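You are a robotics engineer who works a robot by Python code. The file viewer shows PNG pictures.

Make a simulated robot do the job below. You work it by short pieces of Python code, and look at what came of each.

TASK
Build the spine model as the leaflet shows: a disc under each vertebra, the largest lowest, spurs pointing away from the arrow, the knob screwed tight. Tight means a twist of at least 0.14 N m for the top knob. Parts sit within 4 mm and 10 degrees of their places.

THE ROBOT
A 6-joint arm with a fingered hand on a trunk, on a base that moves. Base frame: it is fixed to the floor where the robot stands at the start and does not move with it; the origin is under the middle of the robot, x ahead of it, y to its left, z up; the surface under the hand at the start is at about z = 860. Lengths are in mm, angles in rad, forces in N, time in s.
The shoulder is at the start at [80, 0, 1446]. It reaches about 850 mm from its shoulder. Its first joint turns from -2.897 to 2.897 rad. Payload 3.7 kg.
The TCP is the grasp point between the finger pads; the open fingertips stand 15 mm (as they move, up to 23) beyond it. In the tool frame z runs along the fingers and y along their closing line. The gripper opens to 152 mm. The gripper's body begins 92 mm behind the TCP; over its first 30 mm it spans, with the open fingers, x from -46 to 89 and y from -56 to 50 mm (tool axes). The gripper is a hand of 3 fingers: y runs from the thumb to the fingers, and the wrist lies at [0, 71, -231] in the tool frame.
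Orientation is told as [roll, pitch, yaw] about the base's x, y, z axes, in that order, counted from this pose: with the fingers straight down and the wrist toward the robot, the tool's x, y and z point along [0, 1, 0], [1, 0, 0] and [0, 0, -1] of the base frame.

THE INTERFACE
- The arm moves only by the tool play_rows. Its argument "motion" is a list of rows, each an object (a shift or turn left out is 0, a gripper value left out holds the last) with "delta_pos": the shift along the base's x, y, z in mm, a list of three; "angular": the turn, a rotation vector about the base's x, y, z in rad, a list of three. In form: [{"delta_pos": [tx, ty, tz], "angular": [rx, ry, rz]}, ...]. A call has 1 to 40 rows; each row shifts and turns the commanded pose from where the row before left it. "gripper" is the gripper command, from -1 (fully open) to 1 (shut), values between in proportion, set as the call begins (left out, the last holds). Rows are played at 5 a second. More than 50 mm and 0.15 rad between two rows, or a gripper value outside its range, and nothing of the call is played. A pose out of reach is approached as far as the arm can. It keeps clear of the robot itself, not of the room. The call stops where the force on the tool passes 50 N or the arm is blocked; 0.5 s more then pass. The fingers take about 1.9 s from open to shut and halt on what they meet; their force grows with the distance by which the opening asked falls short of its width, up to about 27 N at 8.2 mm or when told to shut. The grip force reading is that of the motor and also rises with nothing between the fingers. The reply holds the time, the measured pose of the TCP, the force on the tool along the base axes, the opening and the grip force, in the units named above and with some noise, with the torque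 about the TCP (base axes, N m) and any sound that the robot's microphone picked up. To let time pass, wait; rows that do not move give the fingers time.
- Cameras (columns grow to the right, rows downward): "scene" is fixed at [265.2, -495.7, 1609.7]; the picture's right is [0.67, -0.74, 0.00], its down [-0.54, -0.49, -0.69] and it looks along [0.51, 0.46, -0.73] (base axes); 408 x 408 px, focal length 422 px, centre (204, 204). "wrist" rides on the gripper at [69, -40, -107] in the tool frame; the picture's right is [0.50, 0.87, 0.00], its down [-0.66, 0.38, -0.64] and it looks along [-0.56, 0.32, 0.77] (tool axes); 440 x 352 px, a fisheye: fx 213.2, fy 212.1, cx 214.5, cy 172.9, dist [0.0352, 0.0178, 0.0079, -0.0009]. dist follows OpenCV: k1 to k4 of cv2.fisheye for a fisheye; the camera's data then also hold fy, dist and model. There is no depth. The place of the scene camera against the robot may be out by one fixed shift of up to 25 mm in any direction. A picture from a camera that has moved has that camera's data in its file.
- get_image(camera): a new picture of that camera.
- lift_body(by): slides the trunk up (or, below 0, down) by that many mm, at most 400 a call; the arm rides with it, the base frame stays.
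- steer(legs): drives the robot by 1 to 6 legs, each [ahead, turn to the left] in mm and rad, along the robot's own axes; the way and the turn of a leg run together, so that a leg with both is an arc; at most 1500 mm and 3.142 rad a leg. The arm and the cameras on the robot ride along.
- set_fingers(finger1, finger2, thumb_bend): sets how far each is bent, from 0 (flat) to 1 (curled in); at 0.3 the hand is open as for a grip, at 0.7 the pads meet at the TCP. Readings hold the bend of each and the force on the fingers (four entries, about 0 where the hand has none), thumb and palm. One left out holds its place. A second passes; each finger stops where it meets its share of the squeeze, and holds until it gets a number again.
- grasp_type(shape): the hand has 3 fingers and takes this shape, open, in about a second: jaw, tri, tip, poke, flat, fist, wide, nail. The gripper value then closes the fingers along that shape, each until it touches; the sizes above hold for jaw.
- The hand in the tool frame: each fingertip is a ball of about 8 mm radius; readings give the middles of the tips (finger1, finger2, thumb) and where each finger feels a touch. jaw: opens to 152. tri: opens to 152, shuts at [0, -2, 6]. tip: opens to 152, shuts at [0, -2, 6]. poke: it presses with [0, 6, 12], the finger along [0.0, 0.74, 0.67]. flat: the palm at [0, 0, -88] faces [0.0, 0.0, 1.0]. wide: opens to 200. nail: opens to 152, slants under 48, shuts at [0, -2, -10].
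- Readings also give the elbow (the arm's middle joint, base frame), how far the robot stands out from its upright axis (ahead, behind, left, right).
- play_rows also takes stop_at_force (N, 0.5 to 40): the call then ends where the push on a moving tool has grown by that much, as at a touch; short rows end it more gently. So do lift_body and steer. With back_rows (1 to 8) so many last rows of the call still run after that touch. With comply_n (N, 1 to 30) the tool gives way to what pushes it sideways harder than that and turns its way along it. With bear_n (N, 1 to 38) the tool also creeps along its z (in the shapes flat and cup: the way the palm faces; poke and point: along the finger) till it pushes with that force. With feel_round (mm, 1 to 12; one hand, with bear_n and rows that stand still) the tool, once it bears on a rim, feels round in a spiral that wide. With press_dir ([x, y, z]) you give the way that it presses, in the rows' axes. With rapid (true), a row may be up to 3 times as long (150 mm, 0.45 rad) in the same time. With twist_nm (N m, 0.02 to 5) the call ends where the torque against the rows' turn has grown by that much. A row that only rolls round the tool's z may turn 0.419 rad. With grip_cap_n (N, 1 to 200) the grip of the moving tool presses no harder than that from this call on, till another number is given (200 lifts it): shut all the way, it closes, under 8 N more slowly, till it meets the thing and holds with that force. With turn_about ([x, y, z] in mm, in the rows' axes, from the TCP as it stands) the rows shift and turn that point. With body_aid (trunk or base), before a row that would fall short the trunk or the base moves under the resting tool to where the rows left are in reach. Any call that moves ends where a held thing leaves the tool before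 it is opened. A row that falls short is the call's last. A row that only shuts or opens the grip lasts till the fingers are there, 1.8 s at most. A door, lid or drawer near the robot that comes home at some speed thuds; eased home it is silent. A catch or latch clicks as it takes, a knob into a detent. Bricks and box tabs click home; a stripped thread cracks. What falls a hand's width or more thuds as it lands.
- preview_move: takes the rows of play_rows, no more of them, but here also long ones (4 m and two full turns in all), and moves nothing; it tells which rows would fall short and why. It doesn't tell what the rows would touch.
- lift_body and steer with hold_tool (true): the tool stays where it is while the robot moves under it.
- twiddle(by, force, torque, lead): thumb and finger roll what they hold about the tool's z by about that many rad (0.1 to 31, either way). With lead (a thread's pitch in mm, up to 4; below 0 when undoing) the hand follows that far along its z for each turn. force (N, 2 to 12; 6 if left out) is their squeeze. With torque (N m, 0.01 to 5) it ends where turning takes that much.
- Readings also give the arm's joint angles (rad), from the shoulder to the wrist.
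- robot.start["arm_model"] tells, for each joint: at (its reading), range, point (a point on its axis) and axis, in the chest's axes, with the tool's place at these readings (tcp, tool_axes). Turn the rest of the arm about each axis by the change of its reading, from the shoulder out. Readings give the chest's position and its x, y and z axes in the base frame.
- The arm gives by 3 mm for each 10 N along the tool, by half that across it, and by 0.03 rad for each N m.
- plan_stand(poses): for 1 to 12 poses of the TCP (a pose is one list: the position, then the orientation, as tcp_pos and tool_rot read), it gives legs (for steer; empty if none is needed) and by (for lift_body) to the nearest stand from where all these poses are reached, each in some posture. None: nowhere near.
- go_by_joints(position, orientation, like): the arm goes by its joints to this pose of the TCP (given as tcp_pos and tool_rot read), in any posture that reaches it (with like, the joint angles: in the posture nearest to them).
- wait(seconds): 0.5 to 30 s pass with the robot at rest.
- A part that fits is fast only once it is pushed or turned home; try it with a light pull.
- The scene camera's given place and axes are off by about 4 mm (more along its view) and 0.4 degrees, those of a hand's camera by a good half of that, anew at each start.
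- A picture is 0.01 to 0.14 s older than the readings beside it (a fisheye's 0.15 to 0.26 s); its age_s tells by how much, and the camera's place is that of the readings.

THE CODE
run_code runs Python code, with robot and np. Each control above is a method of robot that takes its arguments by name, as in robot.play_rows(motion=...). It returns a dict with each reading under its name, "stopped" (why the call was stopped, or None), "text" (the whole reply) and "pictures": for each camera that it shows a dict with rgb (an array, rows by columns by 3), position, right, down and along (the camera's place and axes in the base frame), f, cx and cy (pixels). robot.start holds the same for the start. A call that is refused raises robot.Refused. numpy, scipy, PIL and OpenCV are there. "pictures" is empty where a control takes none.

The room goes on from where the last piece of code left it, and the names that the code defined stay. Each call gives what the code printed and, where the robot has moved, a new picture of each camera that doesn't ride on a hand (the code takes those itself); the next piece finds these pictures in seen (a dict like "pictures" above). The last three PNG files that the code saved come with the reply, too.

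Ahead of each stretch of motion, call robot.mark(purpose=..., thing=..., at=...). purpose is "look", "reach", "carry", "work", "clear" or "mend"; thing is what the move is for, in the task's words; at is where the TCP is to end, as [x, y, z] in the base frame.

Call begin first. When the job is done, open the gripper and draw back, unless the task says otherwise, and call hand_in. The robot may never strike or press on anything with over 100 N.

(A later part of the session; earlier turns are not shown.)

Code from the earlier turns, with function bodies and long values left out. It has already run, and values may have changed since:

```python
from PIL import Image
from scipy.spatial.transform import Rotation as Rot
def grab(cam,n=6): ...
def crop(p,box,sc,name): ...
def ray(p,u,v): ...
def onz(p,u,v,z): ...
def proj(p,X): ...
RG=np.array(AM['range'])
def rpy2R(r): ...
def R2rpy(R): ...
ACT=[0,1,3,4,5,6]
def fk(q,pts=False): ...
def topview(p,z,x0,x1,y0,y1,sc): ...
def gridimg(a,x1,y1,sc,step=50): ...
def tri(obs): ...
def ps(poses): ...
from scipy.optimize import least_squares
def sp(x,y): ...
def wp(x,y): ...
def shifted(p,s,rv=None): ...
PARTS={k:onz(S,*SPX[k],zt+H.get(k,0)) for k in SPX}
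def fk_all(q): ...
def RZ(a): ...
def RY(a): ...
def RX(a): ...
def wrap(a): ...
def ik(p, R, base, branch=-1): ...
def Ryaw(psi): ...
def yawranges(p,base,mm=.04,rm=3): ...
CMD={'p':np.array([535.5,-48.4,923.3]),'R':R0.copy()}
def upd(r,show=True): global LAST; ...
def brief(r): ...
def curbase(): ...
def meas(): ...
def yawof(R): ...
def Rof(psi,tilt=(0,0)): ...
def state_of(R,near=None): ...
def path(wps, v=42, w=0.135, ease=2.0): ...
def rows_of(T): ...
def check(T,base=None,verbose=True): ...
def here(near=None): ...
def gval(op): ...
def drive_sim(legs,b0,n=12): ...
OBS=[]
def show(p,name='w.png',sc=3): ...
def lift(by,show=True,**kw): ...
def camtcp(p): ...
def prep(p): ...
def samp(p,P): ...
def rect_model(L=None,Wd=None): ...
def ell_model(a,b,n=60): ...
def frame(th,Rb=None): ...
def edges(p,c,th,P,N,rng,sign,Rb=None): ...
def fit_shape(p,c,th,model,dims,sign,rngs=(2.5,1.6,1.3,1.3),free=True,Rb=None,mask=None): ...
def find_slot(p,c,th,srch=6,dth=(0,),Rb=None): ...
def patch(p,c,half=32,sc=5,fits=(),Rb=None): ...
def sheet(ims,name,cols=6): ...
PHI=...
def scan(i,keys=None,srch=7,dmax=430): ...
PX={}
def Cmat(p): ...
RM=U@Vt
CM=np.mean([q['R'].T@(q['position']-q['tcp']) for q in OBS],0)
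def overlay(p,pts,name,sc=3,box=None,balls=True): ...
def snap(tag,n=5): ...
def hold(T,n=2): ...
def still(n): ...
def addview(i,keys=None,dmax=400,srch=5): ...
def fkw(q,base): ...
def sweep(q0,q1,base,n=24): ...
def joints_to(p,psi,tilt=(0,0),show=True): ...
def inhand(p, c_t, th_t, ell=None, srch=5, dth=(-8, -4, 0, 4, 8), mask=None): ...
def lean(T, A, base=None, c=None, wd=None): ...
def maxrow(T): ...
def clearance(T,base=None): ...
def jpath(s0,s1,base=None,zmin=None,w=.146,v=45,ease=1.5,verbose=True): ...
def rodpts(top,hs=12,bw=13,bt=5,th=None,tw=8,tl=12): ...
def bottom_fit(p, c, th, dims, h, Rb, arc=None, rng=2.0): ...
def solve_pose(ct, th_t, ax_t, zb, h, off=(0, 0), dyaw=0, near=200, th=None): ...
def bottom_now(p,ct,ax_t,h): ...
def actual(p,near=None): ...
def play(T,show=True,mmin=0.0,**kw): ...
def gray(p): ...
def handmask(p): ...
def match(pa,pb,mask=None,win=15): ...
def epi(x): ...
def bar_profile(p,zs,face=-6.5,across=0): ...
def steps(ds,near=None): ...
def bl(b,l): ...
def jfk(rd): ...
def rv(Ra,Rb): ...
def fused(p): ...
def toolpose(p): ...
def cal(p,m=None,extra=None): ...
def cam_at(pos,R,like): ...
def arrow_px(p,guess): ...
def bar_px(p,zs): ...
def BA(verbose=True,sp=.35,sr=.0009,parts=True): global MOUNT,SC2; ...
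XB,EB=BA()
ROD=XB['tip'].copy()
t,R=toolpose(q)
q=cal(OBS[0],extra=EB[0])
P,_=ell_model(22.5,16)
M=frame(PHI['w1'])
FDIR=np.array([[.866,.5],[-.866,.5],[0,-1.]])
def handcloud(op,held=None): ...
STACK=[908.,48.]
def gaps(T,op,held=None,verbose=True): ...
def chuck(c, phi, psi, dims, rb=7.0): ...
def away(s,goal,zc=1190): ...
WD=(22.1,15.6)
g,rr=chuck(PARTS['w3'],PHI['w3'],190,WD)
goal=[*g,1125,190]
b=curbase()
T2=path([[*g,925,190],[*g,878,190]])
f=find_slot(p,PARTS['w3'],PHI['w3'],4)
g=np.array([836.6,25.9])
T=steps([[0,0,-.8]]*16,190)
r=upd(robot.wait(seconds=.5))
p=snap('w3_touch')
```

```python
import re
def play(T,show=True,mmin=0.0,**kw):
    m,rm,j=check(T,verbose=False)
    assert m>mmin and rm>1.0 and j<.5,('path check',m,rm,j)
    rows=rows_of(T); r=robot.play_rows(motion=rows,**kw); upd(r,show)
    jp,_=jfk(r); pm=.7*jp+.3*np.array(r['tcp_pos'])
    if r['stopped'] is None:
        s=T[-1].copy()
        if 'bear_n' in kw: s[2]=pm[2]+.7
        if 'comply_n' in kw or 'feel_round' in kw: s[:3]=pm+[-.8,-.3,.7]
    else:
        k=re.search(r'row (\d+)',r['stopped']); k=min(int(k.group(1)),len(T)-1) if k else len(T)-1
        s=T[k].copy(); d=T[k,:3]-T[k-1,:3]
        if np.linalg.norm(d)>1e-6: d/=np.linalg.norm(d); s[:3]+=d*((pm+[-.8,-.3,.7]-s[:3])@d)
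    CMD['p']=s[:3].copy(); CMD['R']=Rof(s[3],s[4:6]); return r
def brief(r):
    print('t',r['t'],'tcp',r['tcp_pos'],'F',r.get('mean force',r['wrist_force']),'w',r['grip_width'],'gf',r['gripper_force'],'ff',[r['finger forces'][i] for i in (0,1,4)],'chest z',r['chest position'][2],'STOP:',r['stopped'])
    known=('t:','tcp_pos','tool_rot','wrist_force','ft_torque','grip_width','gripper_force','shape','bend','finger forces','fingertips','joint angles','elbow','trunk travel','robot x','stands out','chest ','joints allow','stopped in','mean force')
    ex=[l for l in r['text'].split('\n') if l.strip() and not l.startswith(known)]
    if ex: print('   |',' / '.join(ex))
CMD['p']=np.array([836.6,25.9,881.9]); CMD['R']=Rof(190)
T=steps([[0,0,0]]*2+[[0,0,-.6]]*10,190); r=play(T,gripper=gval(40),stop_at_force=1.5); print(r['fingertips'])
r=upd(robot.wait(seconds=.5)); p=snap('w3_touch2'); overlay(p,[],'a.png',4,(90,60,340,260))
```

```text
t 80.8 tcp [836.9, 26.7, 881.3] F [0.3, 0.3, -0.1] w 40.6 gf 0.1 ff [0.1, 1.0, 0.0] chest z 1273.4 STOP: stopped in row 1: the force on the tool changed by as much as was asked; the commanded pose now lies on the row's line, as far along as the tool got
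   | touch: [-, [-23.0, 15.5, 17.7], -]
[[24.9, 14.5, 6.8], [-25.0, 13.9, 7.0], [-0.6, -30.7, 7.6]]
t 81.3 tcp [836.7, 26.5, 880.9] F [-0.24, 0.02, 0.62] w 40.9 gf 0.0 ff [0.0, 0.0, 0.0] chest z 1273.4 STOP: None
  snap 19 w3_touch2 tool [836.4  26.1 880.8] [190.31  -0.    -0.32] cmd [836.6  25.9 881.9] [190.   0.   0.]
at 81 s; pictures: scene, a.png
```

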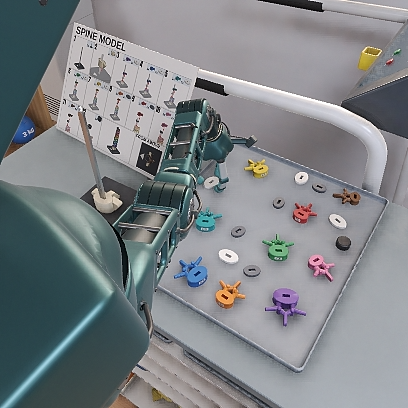

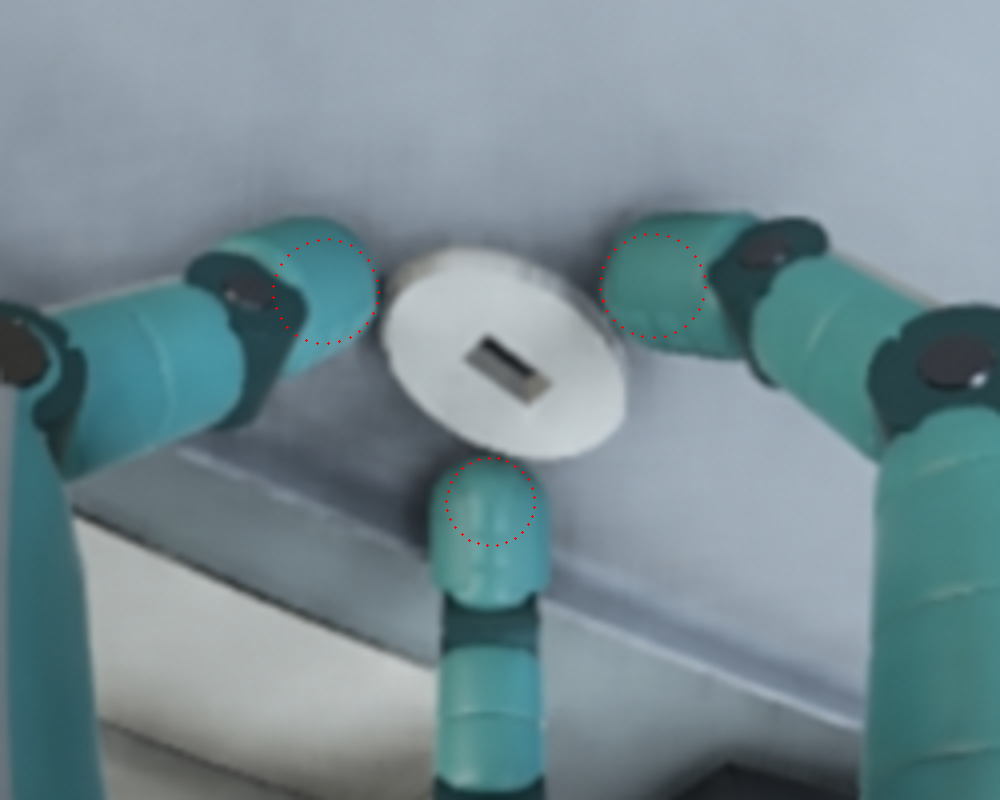

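```python
r=play(still(5),gripper=1,grip_cap_n=8); print(r['fingertips'])
p=snap('w3_grip'); overlay(p,[],'a.png',6,(140,70,290,210))
t,R=toolpose(p); ct=R.T@(PARTS['w3']-t); f,e,Rb=inhand(p,ct,88.8-190.3,WD)
```

```text
t 82.8 tcp [836.8, 26.6, 881.7] F [-0.14, -0.07, 0.65] w 33.2 gf 5.3 ff [3.5, 3.4, 2.6] chest z 1273.4 STOP: None
   | touch: [[14.8, 10.5, 9.7], [-15.4, 10.1, 9.5], [0.9, -17.7, 8.7]]
[[21.1, 12.3, 5.6], [-20.7, 12.4, 5.5], [0.0, -23.1, 6.2]]
  snap 20 w3_grip tool [836.6  26.2 881.5] [190.31   0.05  -0.36] cmd [836.6  25.9 881.9] [190.   0.   0.]
   slot [0.95 3.9  6.57] th -101.0 [14.25  6.17] q 0.97
   ell [1.3  4.21 6.57] th -98.9 [21.87 15.84] q 0.53
at 83 s; pictures: scene, a.png
```

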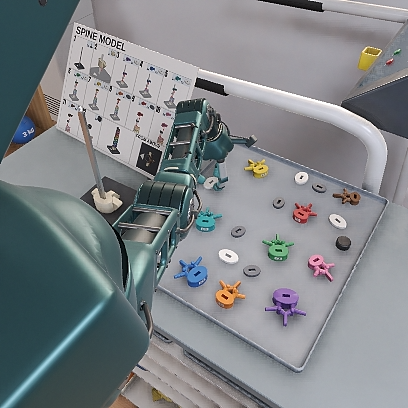

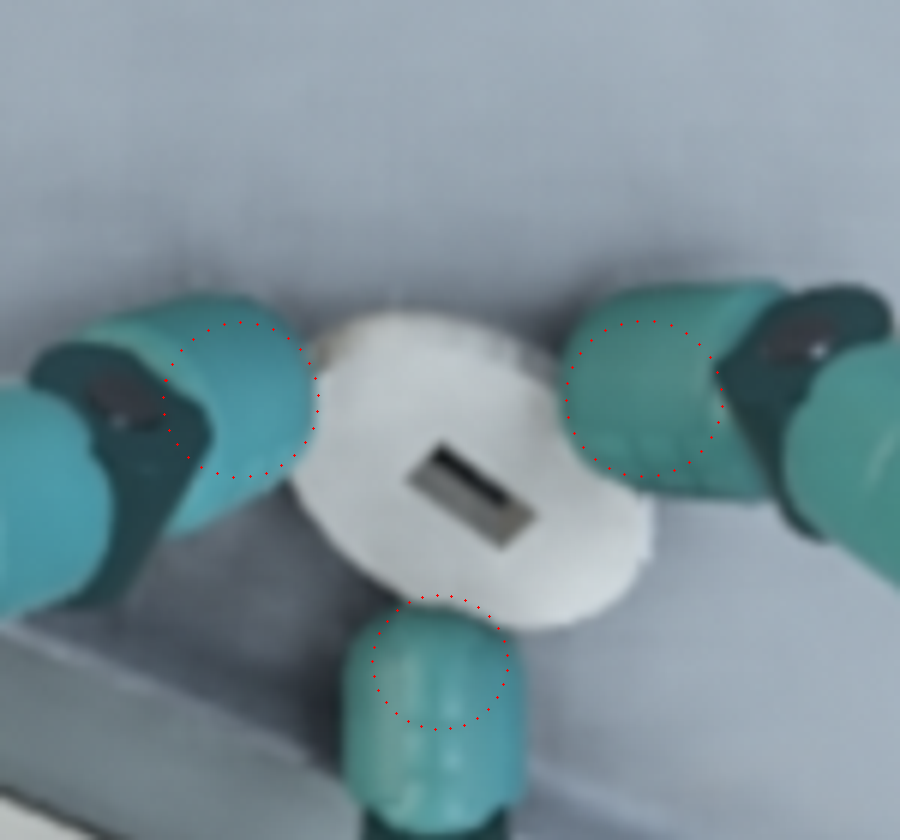

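```python
robot.mark(purpose='carry',thing='white disc',at=[594,148,1100])
r=play(hold(steps([[0,0,0],[0,0,2],[0,0,5],[0,0,8],[0,0,8],[0,0,4]],190),2)); print(r['fingertips'])
p=snap('w3_up'); overlay(p,[],'a.png',6,(140,70,290,210)); f,e,Rb=inhand(p,f['ct'],-101,WD)
```

```text
t 84.2 tcp [837.0, 27.6, 889.9] F [0.5, 0.4, 0.4] w 28.9 gf 7.9 ff [6.2, 5.5, 0.0] chest z 1273.4 STOP: stopped in row 5: the held thing left the tool; the commanded pose is now the measured one
   | touch: [[14.3, 14.0, 13.7], [-14.2, 13.8, 13.8], -]
[[18.3, 10.1, 4.8], [-18.4, 10.9, 4.8], [-1.0, -14.1, 4.0]]
  snap 21 w3_up tool [836.8  26.5 890.7] [190.3    0.07  -0.35] cmd [836.6  25.9 891.3] [190.   0.   0.]
   slot [4.26 1.04 6.57] th -104.7 [14.33  5.91] q 0.95
   ell [5.6  0.97 6.57] th -110.0 [23.24 15.83] q 0.58
at 85 s; pictures: scene, a.png
```

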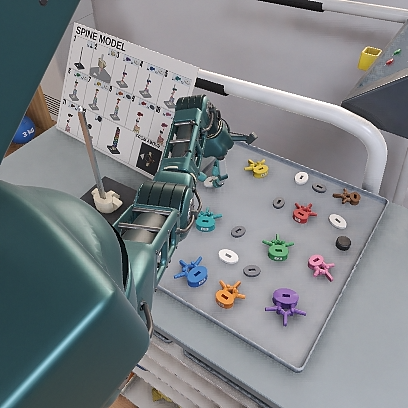

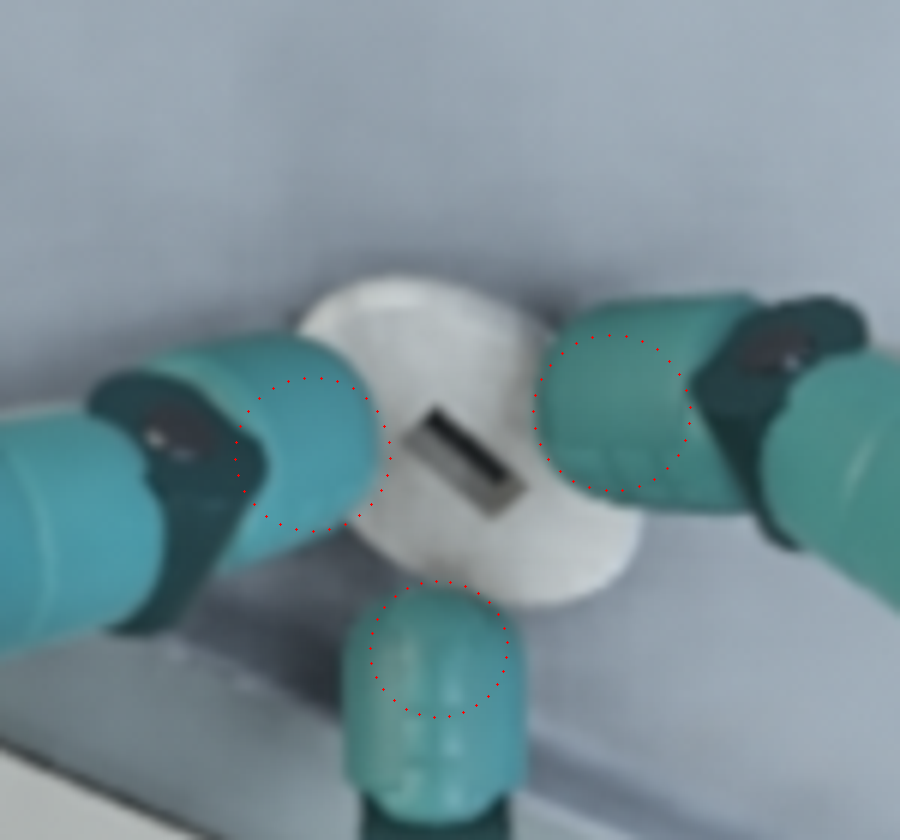

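```python
robot.mark(purpose='mend',thing='white disc',at=[836,14,905])
r=play(steps([[0,0,-1.5],[0,0,0],[0,0,0]],190),gripper=gval(44))
r=play(path([here(190),[836.6,22,900,190],[836.6,14,906,190]],v=10,ease=1))
r=upd(robot.grasp_type(shape='nail')); print(r['fingertips'],r['bend'])
p=snap('w3_mend'); show(p); f=find_slot(p,PARTS['w3'],PHI['w3'],7,(-10,-5,0,5,10)); print(f)
```

```text
t 85.5 tcp [836.8, 26.1, 888.0] F [0.26, 0.1, -0.21] w 44.7 gf 0.1 ff [0.0, 0.1, 0.1] chest z 1273.4 STOP: None
t 86.5 tcp [837.4, 13.5, 905.9] F [0.6, -0.5, -0.3] w 44.7 gf 0.0 ff [0.0, 0.0, 0.1] chest z 1273.4 STOP: None
t 87.4 tcp [837.3, 13.9, 905.8] F [0.5, 0.4, 0.9] w 142.3 gf 0.2 ff [0.0, 0.0, 0.0] chest z 1273.4 STOP: None
[[71.8, 41.9, 5.8], [-72.5, 42.0, 7.6], [-0.6, -82.9, 7.0]] [0.31, 0.31, 0.33]
  snap 22 w3_mend tool [836.1  13.7 904.3] [190.28   0.02  -0.33] cmd [836.6  14.  906. ] [190.   0.   0.]
{'c': array([834.30519594,  23.15872684, 874.91247707]), 'th': np.float64(88.59281433204048), 'dims': array([14.03493483,  6.01072653]), 'rms': 0.050267862221954104, 'q': 0.972690545991305, 'g': 95.31039414274723, 'score': np.float32(10.285526)}
at 88 s; pictures: scene, w.png
```

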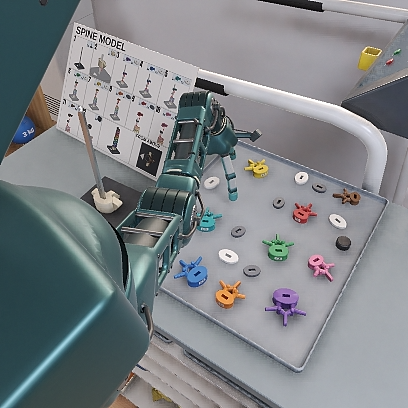

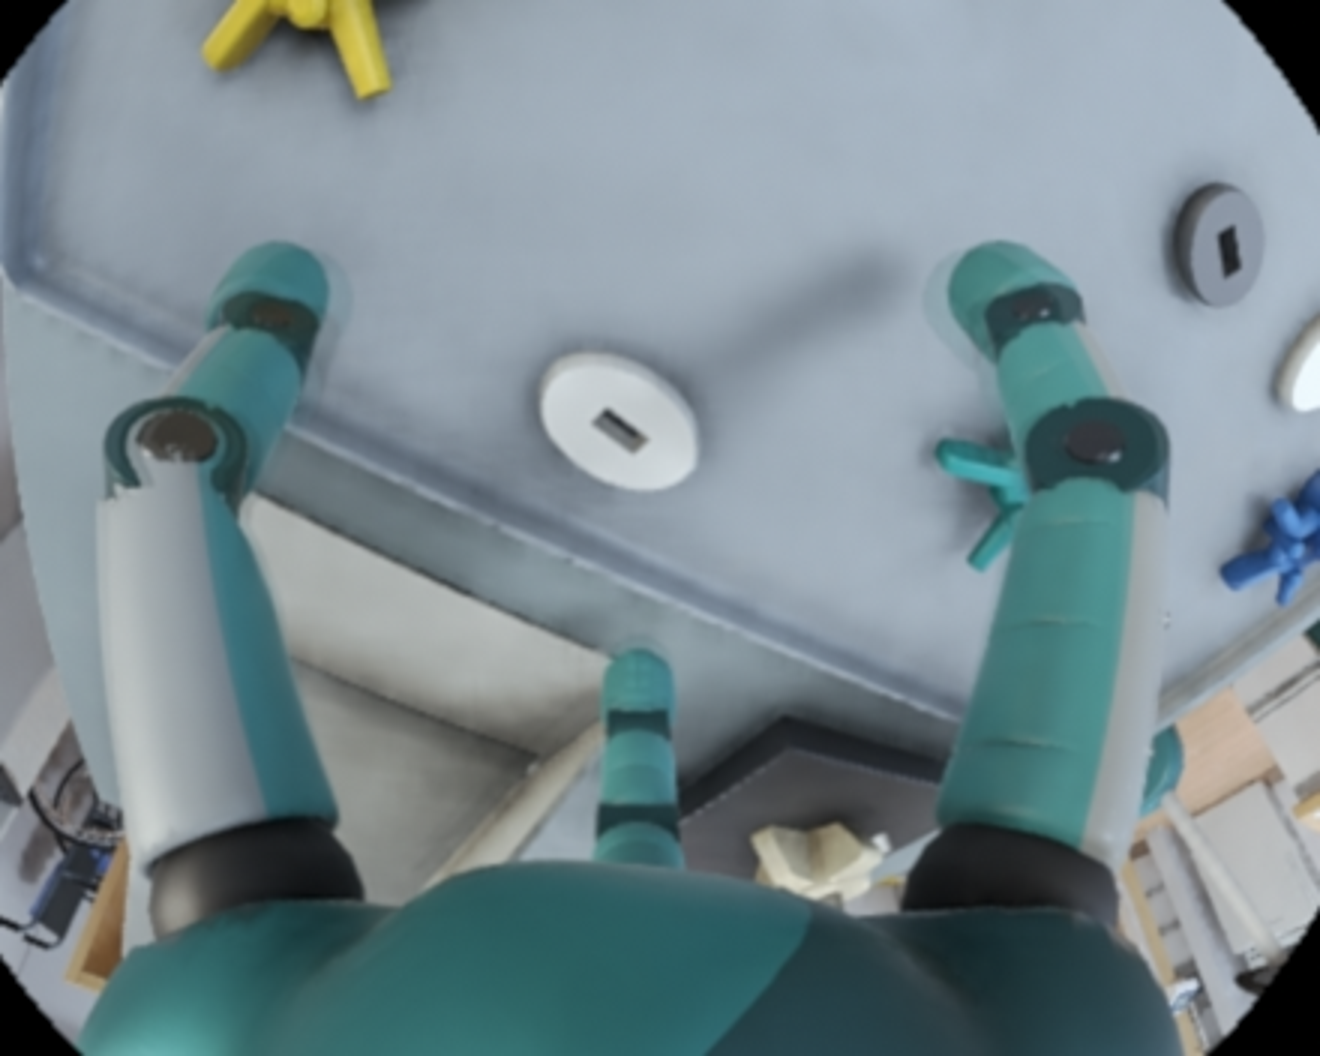

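```python
PARTS['w3']=f['c'].copy(); OLDPX={k:v for k,v in PX.items()}
g,rr=chuck(PARTS['w3'],88.6,190,WD); g=g-[.3,.2]; print(g,rr)
r=play(hold(path([here(190),[*g,903,190]],v=5,ease=1),4),gripper=gval(44)); print(r['fingertips'],r['bend'])
p=snap('w3_nail'); overlay(p,[],'a.png',4,(50,40,380,270))
```

```text
[837.43700357  24.2899422 ] 25.045812562238932
t 89.6 tcp [837.7, 25.0, 902.8] F [-0.12, 0.11, 0.03] w 49.7 gf 0.2 ff [0.0, 0.0, 0.1] chest z 1273.4 STOP: None
[[25.9, 14.8, -10.2], [-26.2, 15.2, -9.6], [0.1, -31.6, -6.2]] [0.64, 0.63, 0.47]
  snap 23 w3_nail tool [837.5  24.1 902. ] [190.32   0.03  -0.34] cmd [837.4  24.3 903. ] [190.   0.   0.]
at 90 s; pictures: scene, a.png
```

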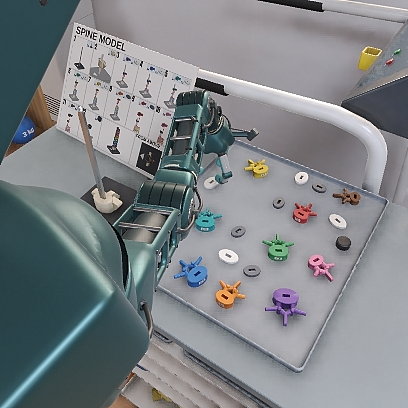

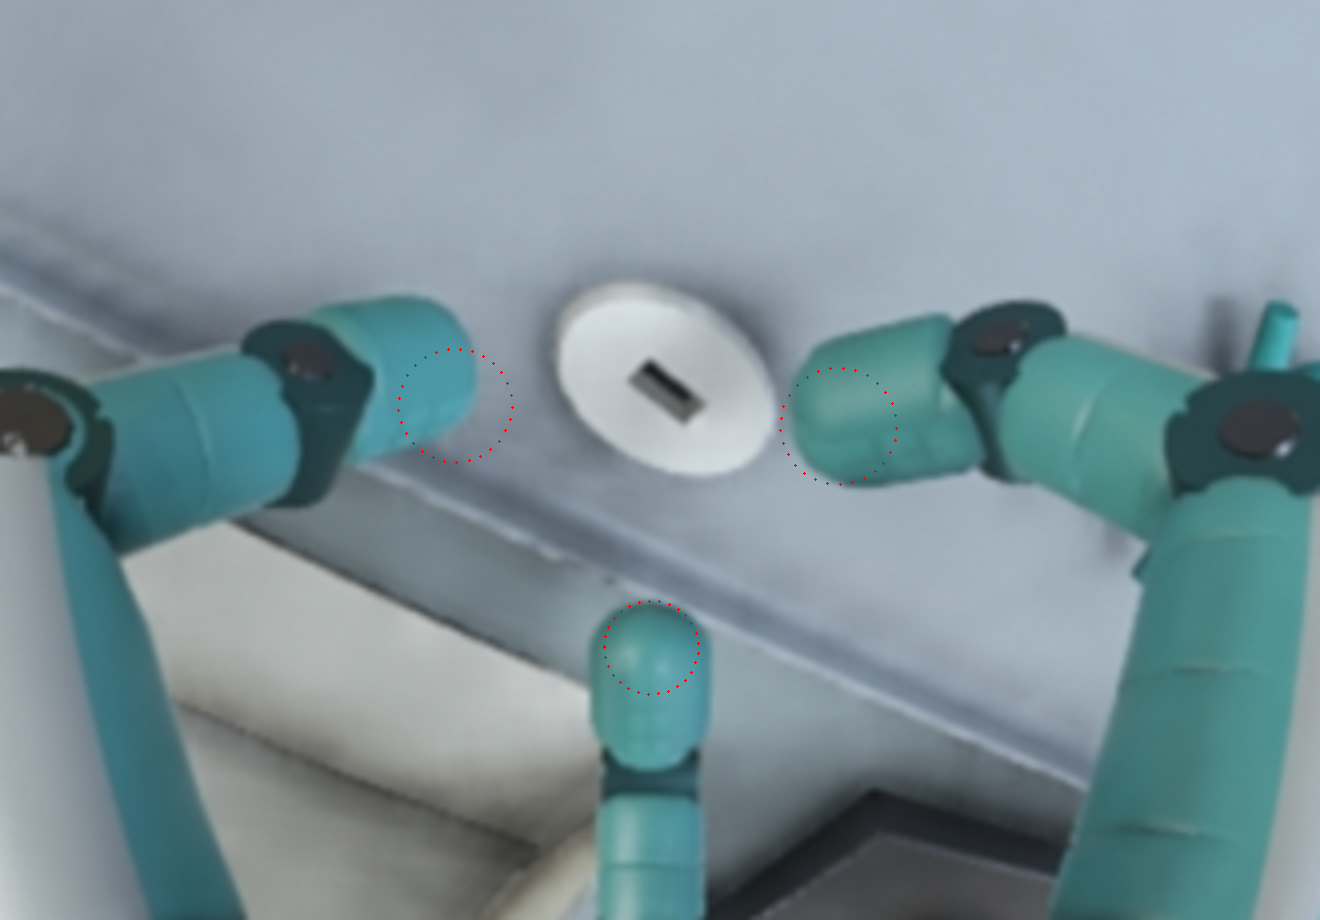

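```python
r=upd(robot.wait(seconds=.6)); print(r['fingertips'],r['bend'])
p=snap('w3_nail2'); overlay(p,[],'a.png',4,(50,40,380,270)); t,R=toolpose(p)
nrm=np.array([.5,-.866,0])
for nm,(u,v) in dict(distal=(1000,340),knuckle=(1260,430)).items():
    d=R.T@ray(p,50+u/4-.5,40+v/4-.5); o=R.T@(p['position']-t); X=o+d*(9-o@nrm)/(d@nrm); print(nm,(X@[.866,.5,0]).round(1),X[2].round(1))
Image.fromarray(gridimg(topview(p,879,770,880,-10,100,9),880,100,9,10)).save('b.png')
```

```text
t 90.2 tcp [837.7, 25.0, 902.8] F [0.07, -0.32, -0.08] w 45.8 gf 0.1 ff [0.1, 0.1, 0.1] chest z 1273.4 STOP: None
[[24.8, 14.6, -10.1], [-26.0, 15.4, -11.3], [-0.2, -31.9, -7.9]] [0.64, 0.64, 0.49]
  snap 24 w3_nail2 tool [837.5  24.1 901.9] [190.32   0.03  -0.34] cmd [837.4  24.3 903. ] [190.   0.   0.]
distal 53.0 -20.2
knuckle 69.4 -50.8
at 90 s; pictures: scene, a.png, b.png
```

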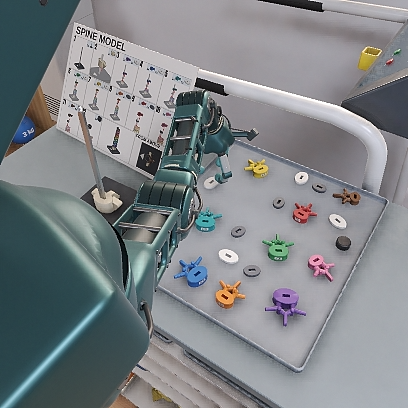

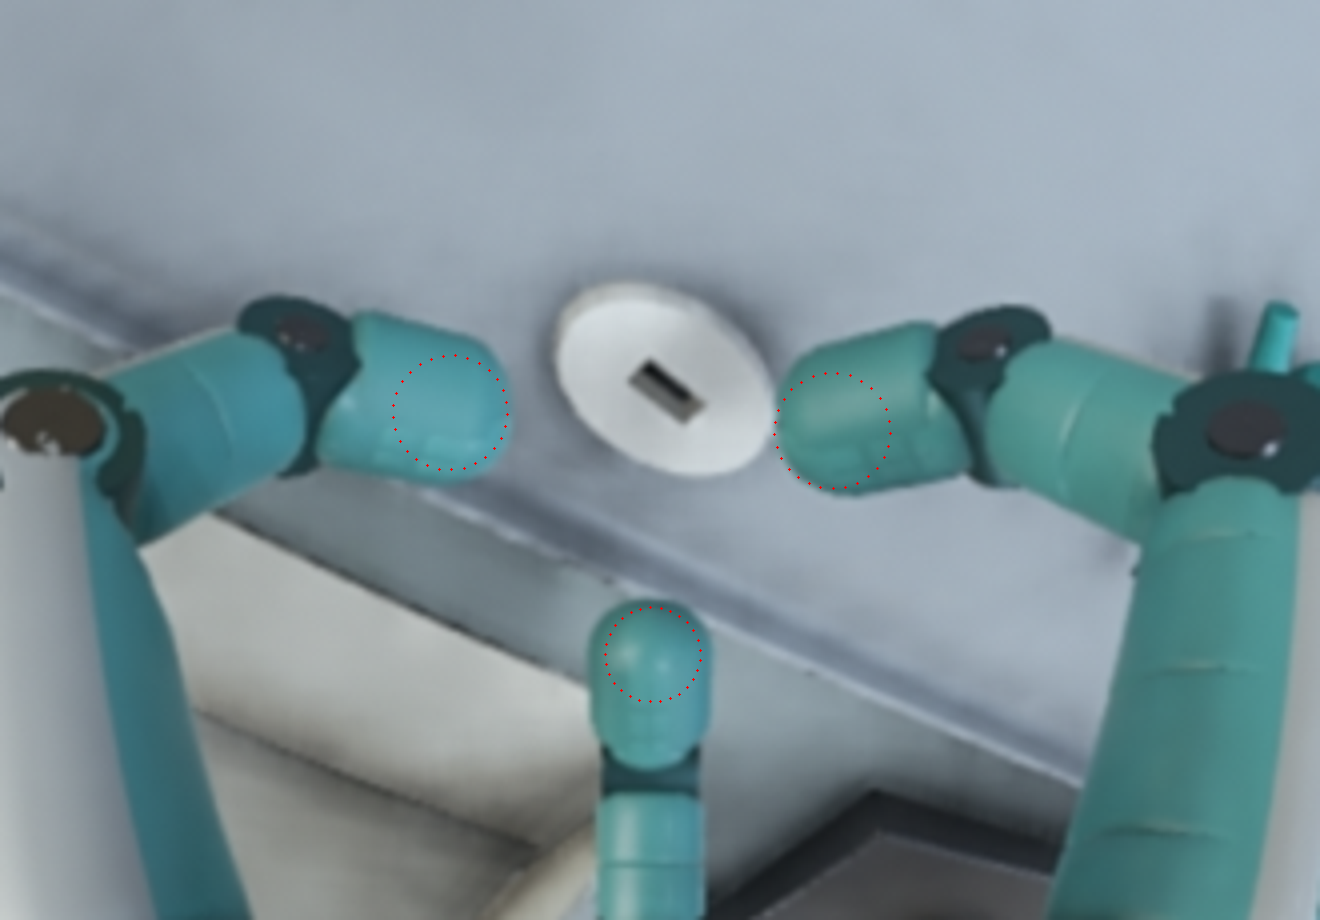

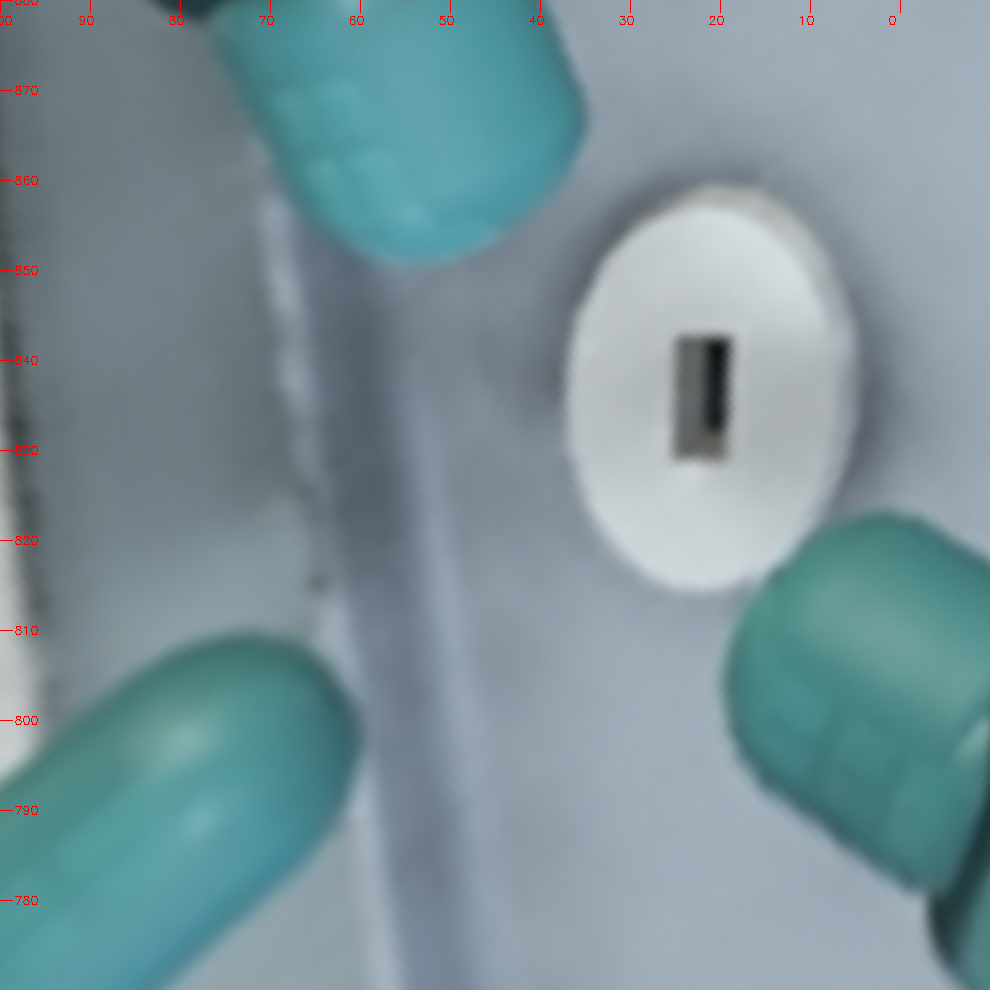

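```python
T=path([here(190),[837.6,24.6,878,190]],v=12,ease=1); r=play(T,gripper=gval(42),stop_at_force=3); print(r['fingertips'])
if r['stopped'] is None:
    T=steps([[0,0,-1.5]]*4+[[0.3,-.6,-1]]+[[1.6,-3.6,-.6]]*6,190); r=play(hold(T,2),stop_at_force=2.5); print(r['fingertips'])
p=snap('w3_sweep'); overlay(p,[],'a.png',4,(50,40,380,290))
```

```text
t 91.7 tcp [837.7, 24.3, 876.7] F [-0.4, 0.0, -0.2] w 41.8 gf 0.0 ff [0.0, 0.1, 0.0] chest z 1273.4 STOP: None
[[24.8, 14.6, -10.1], [-25.2, 15.0, -10.2], [-0.1, -28.6, -10.4]]
t 94.5 tcp [847.2, 2.8, 866.6] F [0.0, 0.5, -0.01] w 41.8 gf 0.0 ff [0.0, 0.0, 0.0] chest z 1273.4 STOP: None
[[24.8, 14.6, -10.1], [-25.2, 15.0, -10.2], [-0.1, -28.6, -10.4]]
  snap 25 w3_sweep tool [847.5   2.6 866.8] [190.25   0.    -0.36] cmd [847.5   2.4 867.4] [190.   0.   0.]
at 95 s; pictures: scene, a.png
```

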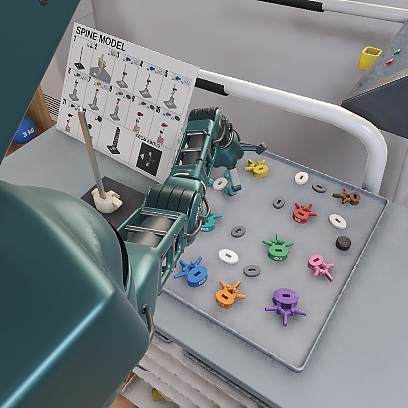

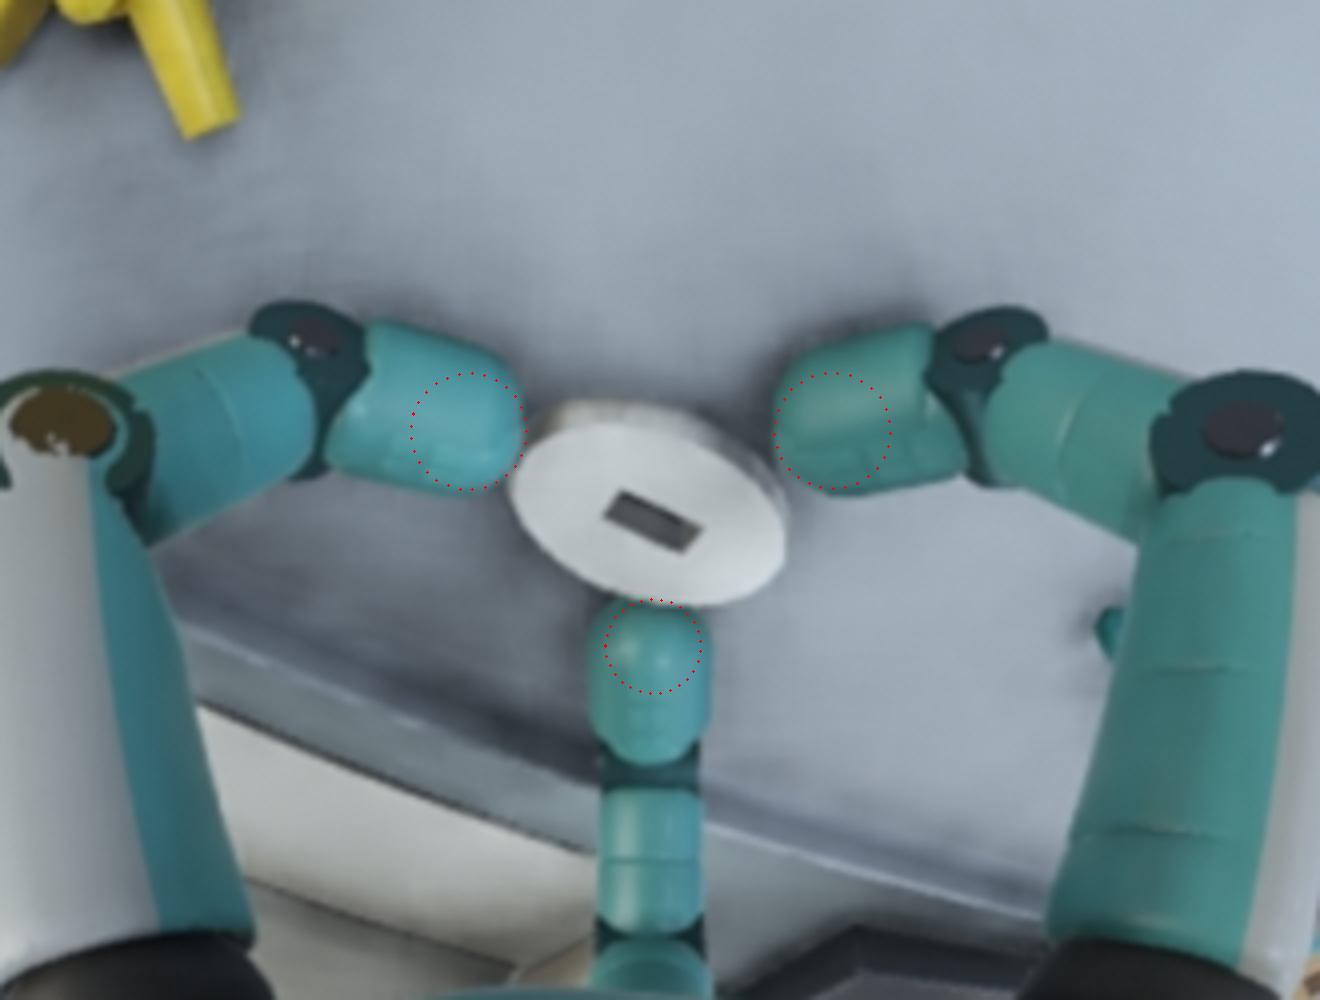

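```python
robot.mark(purpose='reach',thing='white disc',at=[847,2,864])
r=play(still(5),bear_n=3); print(r['fingertips'],jfk(r)[0].round(1))
r=play(still(6),gripper=1,grip_cap_n=5,bear_n=3); print(r['fingertips'],jfk(r)[0].round(1))
p=snap('w3_grip2'); overlay(p,[],'a.png',6,(130,90,300,240))
t,R=toolpose(p); f,e,Rb=inhand(p,np.array([0,3,t[2]-874.9]),-88,WD,srch=7,dth=(-12,-6,0,6,12))
```

```text
t 95.8 tcp [847.8, 3.8, 862.4] F [-0.01, -0.12, 1.1] w 41.8 gf 0.0 ff [0.9, 1.8, 0.2] chest z 1273.5 STOP: None
   | touch: [[19.9, 14.8, -2.5], [-20.2, 13.5, -1.4], -]
[[24.8, 14.6, -10.1], [-24.5, 14.6, -9.4], [-0.1, -28.6, -10.4]] [848.4   2.4 863.2]
t 97.2 tcp [848.1, 3.9, 862.1] F [-0.11, 0.24, 2.81] w 35.0 gf 5.1 ff [4.7, 5.4, 2.8] chest z 1273.4 STOP: None
   | touch: [[15.9, 13.5, -8.4], [-17.7, 11.7, -5.9], [-1.1, -19.0, -10.6]]
[[22.5, 13.2, -11.2], [-21.4, 13.1, -11.1], [0.5, -25.3, -10.6]] [848.1   2.2 862.3]
  snap 26 w3_grip2 tool [847.7   2.8 862.4] [190.29   0.06  -0.28] cmd [847.5   2.4 862.9] [190.   0.   0.]
   slot [  0.06   4.38 -12.48] th -86.3 [14.19  6.17] q 0.93
   ell [  0.09   4.41 -12.48] th -85.4 [22.03 15.53] q 0.68
at 97 s; pictures: scene, a.png
```

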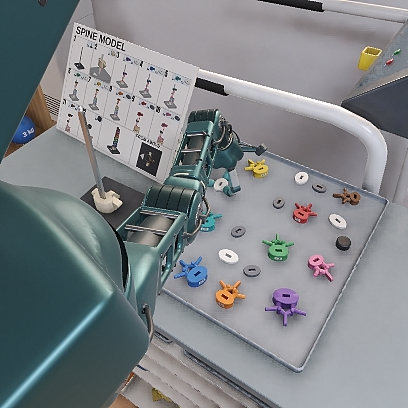

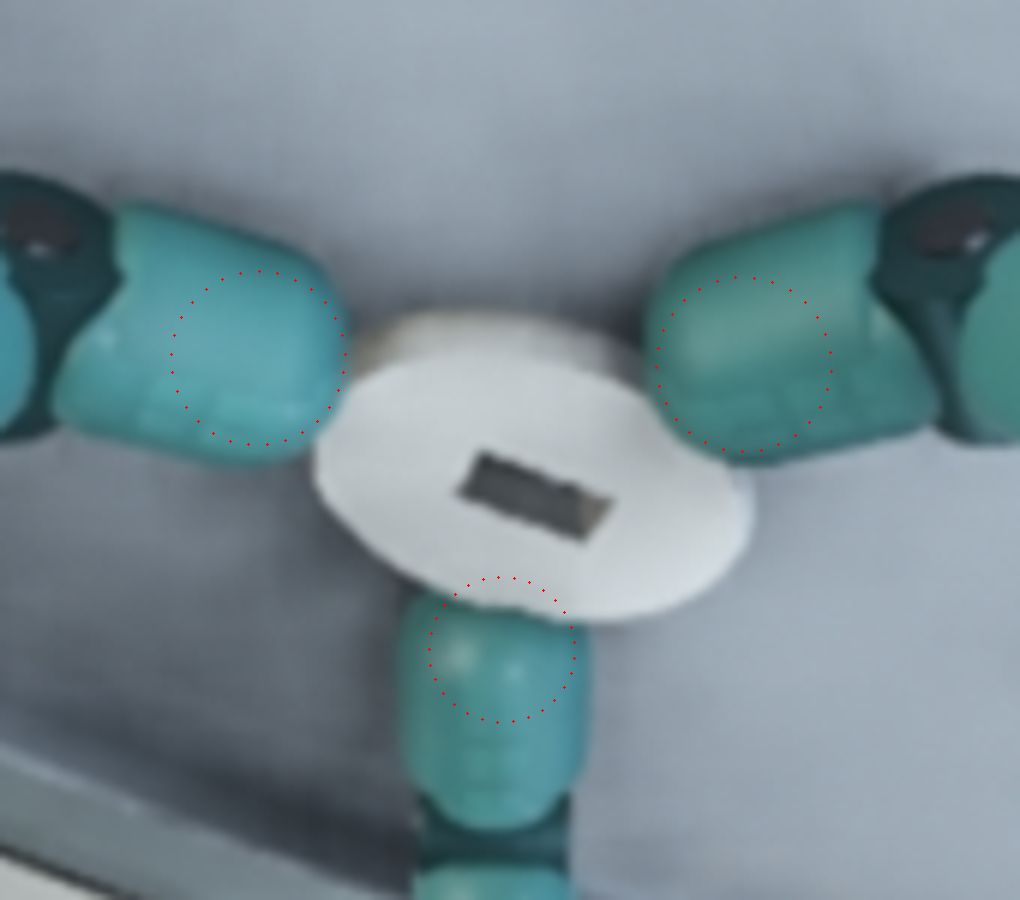

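```python
robot.mark(purpose='carry',thing='white disc',at=[594,148,1090])
r=play(hold(steps([[0,0,3],[0,0,6],[0,0,8],[0,0,8],[0,0,5]],190),2)); print(r['fingertips'])
p=snap('w3_up2'); overlay(p,[],'a.png',6,(130,90,300,240)); f,e,Rb=inhand(p,f['ct'],-86,WD)
```

```text
t 98.7 tcp [848.5, 3.9, 890.8] F [0.13, -0.17, 0.19] w 35.0 gf 4.4 ff [3.5, 3.6, 2.5] chest z 1273.4 STOP: None
   | touch: [[15.0, 12.8, -9.9], [-15.2, 12.5, -10.1], [-0.7, -17.2, -11.6]]
[[22.5, 13.2, -11.2], [-21.4, 13.1, -11.1], [0.5, -25.3, -10.6]]
  snap 27 w3_up2 tool [847.7   2.8 890.7] [190.29   0.    -0.29] cmd [847.5   2.4 892.9] [190.   0.   0.]
   slot [ -0.14   4.45 -12.48] th -86.3 [14.17  5.89] q 0.89
   ell [  0.08   4.59 -12.48] th -84.9 [22.1  15.43] q 0.60
at 99 s; pictures: scene, a.png
```

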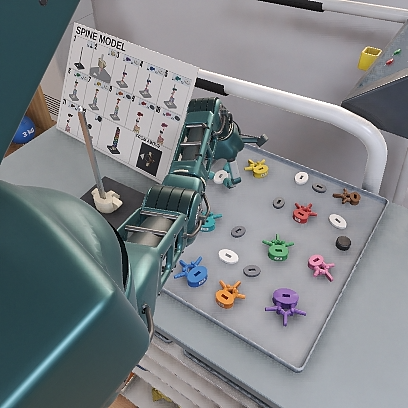

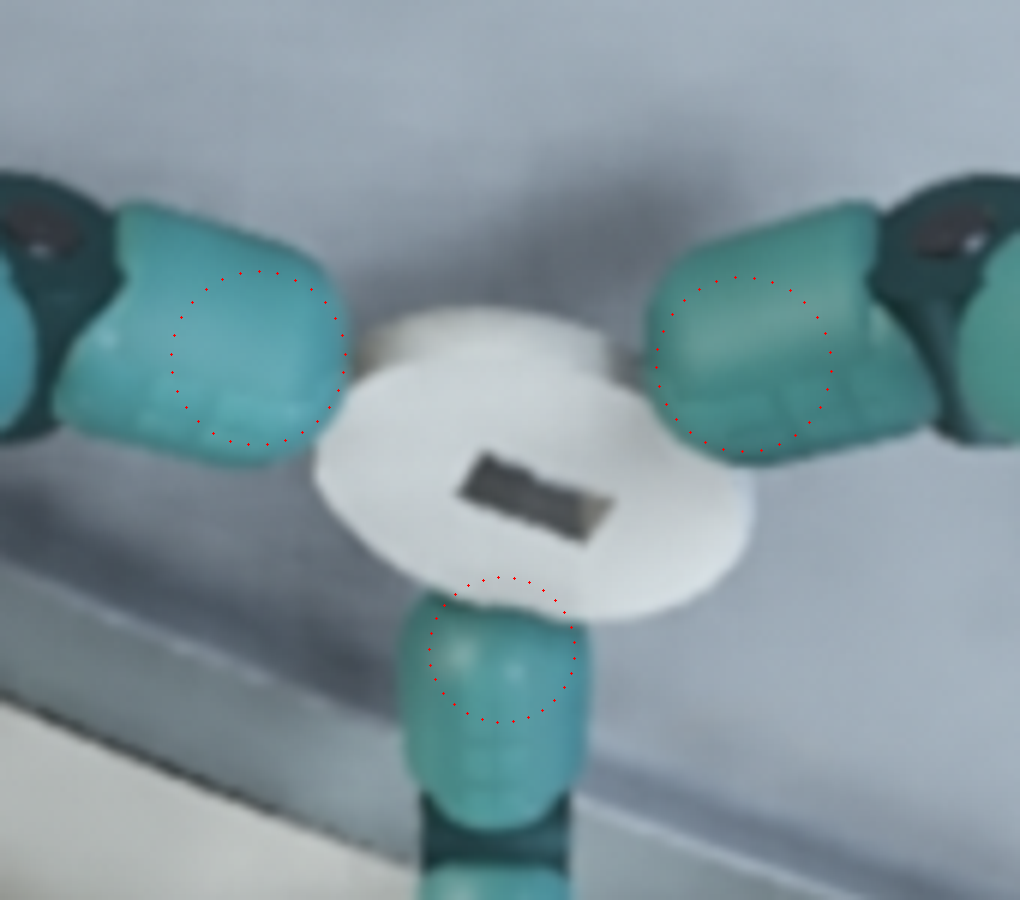

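```python
import inspect
ZW=872.6
# vertical mount offset is only known by touch: shift camera and map together
dz=PARTS['w1'][2]-ZW; print(dz)
CM=CM+[0,0,dz]
for q in OBS: fused(q) if 'rd' in q else None
CM0=CM-[0,0,dz]
def fused(p):
    if 'fp' not in p:
        C=Cmat(p); U,_,Vt=np.linalg.svd(C); Rc=U@Vt@RM.T; tc=p['position']-Rc@CM0
        jp,jR=jfk(p['rd']); U,_,Vt=np.linalg.svd(Rc+p['R']+jR)
        p['fp']=(.6*jp+.25*p['tcp']+.15*tc,U@Vt)
    return p['fp']
for k in PARTS: PARTS[k]=PARTS[k]-[0,0,dz]
ROD=PARTS['tip'].copy(); SC2[2]-=dz; print(ROD)
p=cal(OBS[-1]); f,e,Rb=inhand(p,np.array([0,4.5,-10.2]),-86,WD)
SHAPE='nail'
def handcloud(op,held=None):
    r=op/2+8.4; P=[];Rd=[]
    poly=np.array([[r,6],[r+9,-20],[66+(r-43)*.35,-50],[42,-95]])
    if SHAPE=='nail' and op<52: poly=np.array([[r,-11],[r+24,-18],[69+(r-29)*.4,-49],[42,-95]])
    for d in FDIR:
        for a,b in zip(poly[:-1],poly[1:]):
            for s in np.linspace(0,1,5): x=a+(b-a)*s; P.append([*(d*x[0]),x[1]]); Rd.append(9.5 if x[1]>-19 else 13)
    P+=[[0,0,-140],[70,-40,-112],[0,35,-185]]; Rd+=[52,24,45]
    if held:
        for a in np.linspace(0,6.28,12,endpoint=False): P.append([held[0]*np.cos(a),held[0]*np.sin(a),held[1]-3]); Rd.append(3)
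        P.append([0,0,held[1]-3]); Rd.append(3)
    return np.array(P),np.array(Rd)
LA=np.array([755,112,861.]); LEU=(np.array([902,128,1122.])-LA); LEU/=np.linalg.norm(LEU); LEY=np.array([-.106,.994,0]); LEN=np.cross(LEY,LEU)
def gap1(pos,R,P,Rd):
    H=pos+P@R.T; dxy=np.linalg.norm(H[:,:2]-ROD[:2],axis=1); D=H-LA
    return ((np.hypot(np.clip(dxy-5,0,None),np.clip(H[:,2]-ROD[2],0,None))-Rd).min(),
      (np.hypot(np.clip(dxy-STACK[1],0,None),np.clip(H[:,2]-STACK[0],0,None))-Rd).min(),
      (np.sqrt(np.clip(-D@LEY,0,None)**2+np.clip(D@LEU-300,0,None)**2+(D@LEN)**2)-Rd).min(),(H[:,2]-Rd).min()-893)
def jpath(s0,s1,op,held=None,base=None,w=.146,v=45,ease=1.5,verbose=True,want=(40,40,50,25),tw=1.0):
    base=base or curbase(); P,Rd=handcloud(op,held)
    Ra,Rb_=Rof(s0[3],s0[4:6]),Rof(s1[3],s1[4:6])
    q0=ik(s0[:3],Ra,base)[0]; q1=ik(s1[:3],Rb_,base)[0]; idx=[0,1,3,4,5]
    s=np.linspace(0,1,25); g0=np.array(gap1(s0[:3],Ra,P,Rd)); g1=np.array(gap1(s1[:3],Rb_,P,Rd))
    need=np.minimum(np.array(want)[None],np.minimum(g0[None]+s[:,None]*120,g1[None]+(1-s[:,None])*120))
    def Q(x,s):
        q=q0+np.outer(s,q1-q0)
        for k in range(3): q[:,idx]+=np.outer(np.sin((k+1)*np.pi*s),x[5*k:5*k+5])
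        return q
    def res(x):
        q=Q(x,s); F=[fkw(a,base) for a in q]; Pp=np.array([f[0] for f in F]); tilt=np.array([f[1][:2,2] for f in F])
        lim=np.maximum(RG[ACT,0]+.07-q[:,ACT],0)+np.maximum(q[:,ACT]-RG[ACT,1]+.07,0); el=np.maximum(.55-q[:,3],0)
        cl=np.clip(need-np.array([gap1(f[0],f[1],P,Rd) for f in F]),0,None)
        return np.r_[tilt.ravel()*tw,np.diff(Pp,axis=0).ravel()/40,lim[1:-1].ravel()*60,el[1:-1]*20,cl[1:-1].ravel()/3,x*.1]
    x=least_squares(res,np.zeros(15),max_nfev=40).x
    ss=np.linspace(0,1,300); F=[fkw(a,base) for a in Q(x,ss)]
    d=[max(np.linalg.norm(b[0]-a[0])/v,Rot.from_matrix(b[1]@a[1].T).magnitude()/w) for a,b in zip(F[:-1],F[1:])]; L=np.r_[0,np.cumsum(d)]
    N=int(np.ceil(L[-1]+ease)); k=np.arange(N)+.5; sp_=np.minimum(1,np.minimum(k,N-k)/ease); u=np.r_[0,np.cumsum(sp_)]; u=u/u[-1]*L[-1]
    T=[]; near=s0[3]
    for a in Q(x,np.interp(u,L,ss)):
        p,R,_=fkw(a,base); st=state_of(R,near); near=st[0]; T.append(np.r_[p,st])
    T=np.array(T); T[0]=s0; T[-1]=np.r_[s1[:3],s1[3]+360*round((T[-1,3]-s1[3])/360),s1[4:6]]
    if verbose: check(T,base); gaps(T,op,held); print('   max row',np.round(maxrow(T),3),'max tilt %.0f'%np.linalg.norm(T[:,4:6],axis=1).max())
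    return T
HP=dict(ct=(f['ct']+e['ct'])/2,th=-85.8+180,ax=[0,0,1],h=7)
want=solve_pose(HP['ct'],HP['th'],HP['ax'],ROD[2]+42,7,near=277); print(want.round(1))
b=(*curbase()[:3],1478.4); s0=here(190); s0[2]+=205
T=jpath(s0,want+[-.6,-.4,.8,-.3,0,.2],36,(24,-3),b); print(T[::3].round(0))
```

```text
2.3102238171859426
[ 594.34232727  148.15793833 1161.84605485]
   slot [ -0.11   4.43 -10.2 ] th -86.3 [14.16  5.88] q 0.89
   ell [  0.1    4.58 -10.2 ] th -84.9 [22.1  15.43] q 0.60
[ 593.8  152.6 1200.6  276.8    0.     0. ]
rows 36 joint margin 0.069 reach margin 23.1 max step 0.18 q end [-0.73  0.83  0.    1.52  0.5  -1.79  2.58] elbow end [ 466.  -80. 1274.] min elbow z 1274
   gaps: rod 39 stack 187 leaflet 66
   max row [17.983  0.141] max tilt 35
[[ 848.    2. 1098.  190.    0.    0.]
 [ 828.   12. 1098.  172.    5.    4.]
 [ 814.   26. 1098.  149.   11.    3.]
 [ 807.   41. 1093.  125.   18.   -3.]
 [ 800.   56. 1085.  102.   23.  -10.]
 [ 790.   73. 1079.   77.   26.  -18.]
 [ 778.   91. 1081.   53.   26.  -23.]
 [ 764.  111. 1098.   28.   24.  -25.]
 [ 746.  132. 1129.    3.   20.  -24.]
 [ 720.  147. 1166.  -20.   14.  -19.]
 [ 682.  151. 1191.  -43.    6.  -13.]
 [ 635.  150. 1199.  -66.    1.   -6.]
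 [ 593.  152. 1201.  -84.    0.    0.]]
at 99 s; pictures: none, as the robot has not moved
```

```python
pv=None
r=lift(205)
r=play(hold(T,3)); p=snap('w3_over',8); f,e,Rb=inhand(p,HP['ct'],-86,WD); bottom_now(p,HP['ct'],HP['ax'],7)
print(arrow_px(p,PARTS['arrow'])[1].round(1),PARTS['arrow'].round(1))
overlay(p,rodpts(ROD,hs=14,bt=5.8),'a.png',9,(150,30,280,160),False); show(p)
```

```text
t 101.8 tcp [847.8, 3.8, 1095.1] F [-0.9, 0.2, -0.1] w 33.5 gf 4.7 ff [4.1, 4.8, 2.5] chest z 1477.4 STOP: None
   | touch: [[15.2, 11.4, -9.4], [-15.6, 12.6, -8.0], [-0.8, -18.1, -9.7]]
t 110.1 tcp [593.6, 153.4, 1198.4] F [-0.01, 0.18, -0.16] w 34.3 gf 5.2 ff [3.6, 4.0, 1.2] chest z 1477.5 STOP: None
   | touch: [[15.0, 13.3, -6.0], [-14.9, 12.8, -3.6], [-0.9, -17.6, -9.8]]
  snap 28 w3_over tool [ 592.9  152.6 1198.3] [277.03   0.48   0.1 ] cmd [ 593.2  152.2 1201.4] [276.5   0.    0.2]
   slot [  1.36   3.39 -10.2 ] th -82.3 [13.46  5.32] q 0.92
   ell [  2.44   2.67 -10.2 ] th -79.3 [21.36 14.36] q 0.53
   underside: back -0.86 left 0.09 above tip 39.7 | bore leans back -0.01 left 0.49 deg
[556.4 141.8 882.6] [556.9 140.9 882.6]
at 110 s; pictures: scene, a.png, w.png
```

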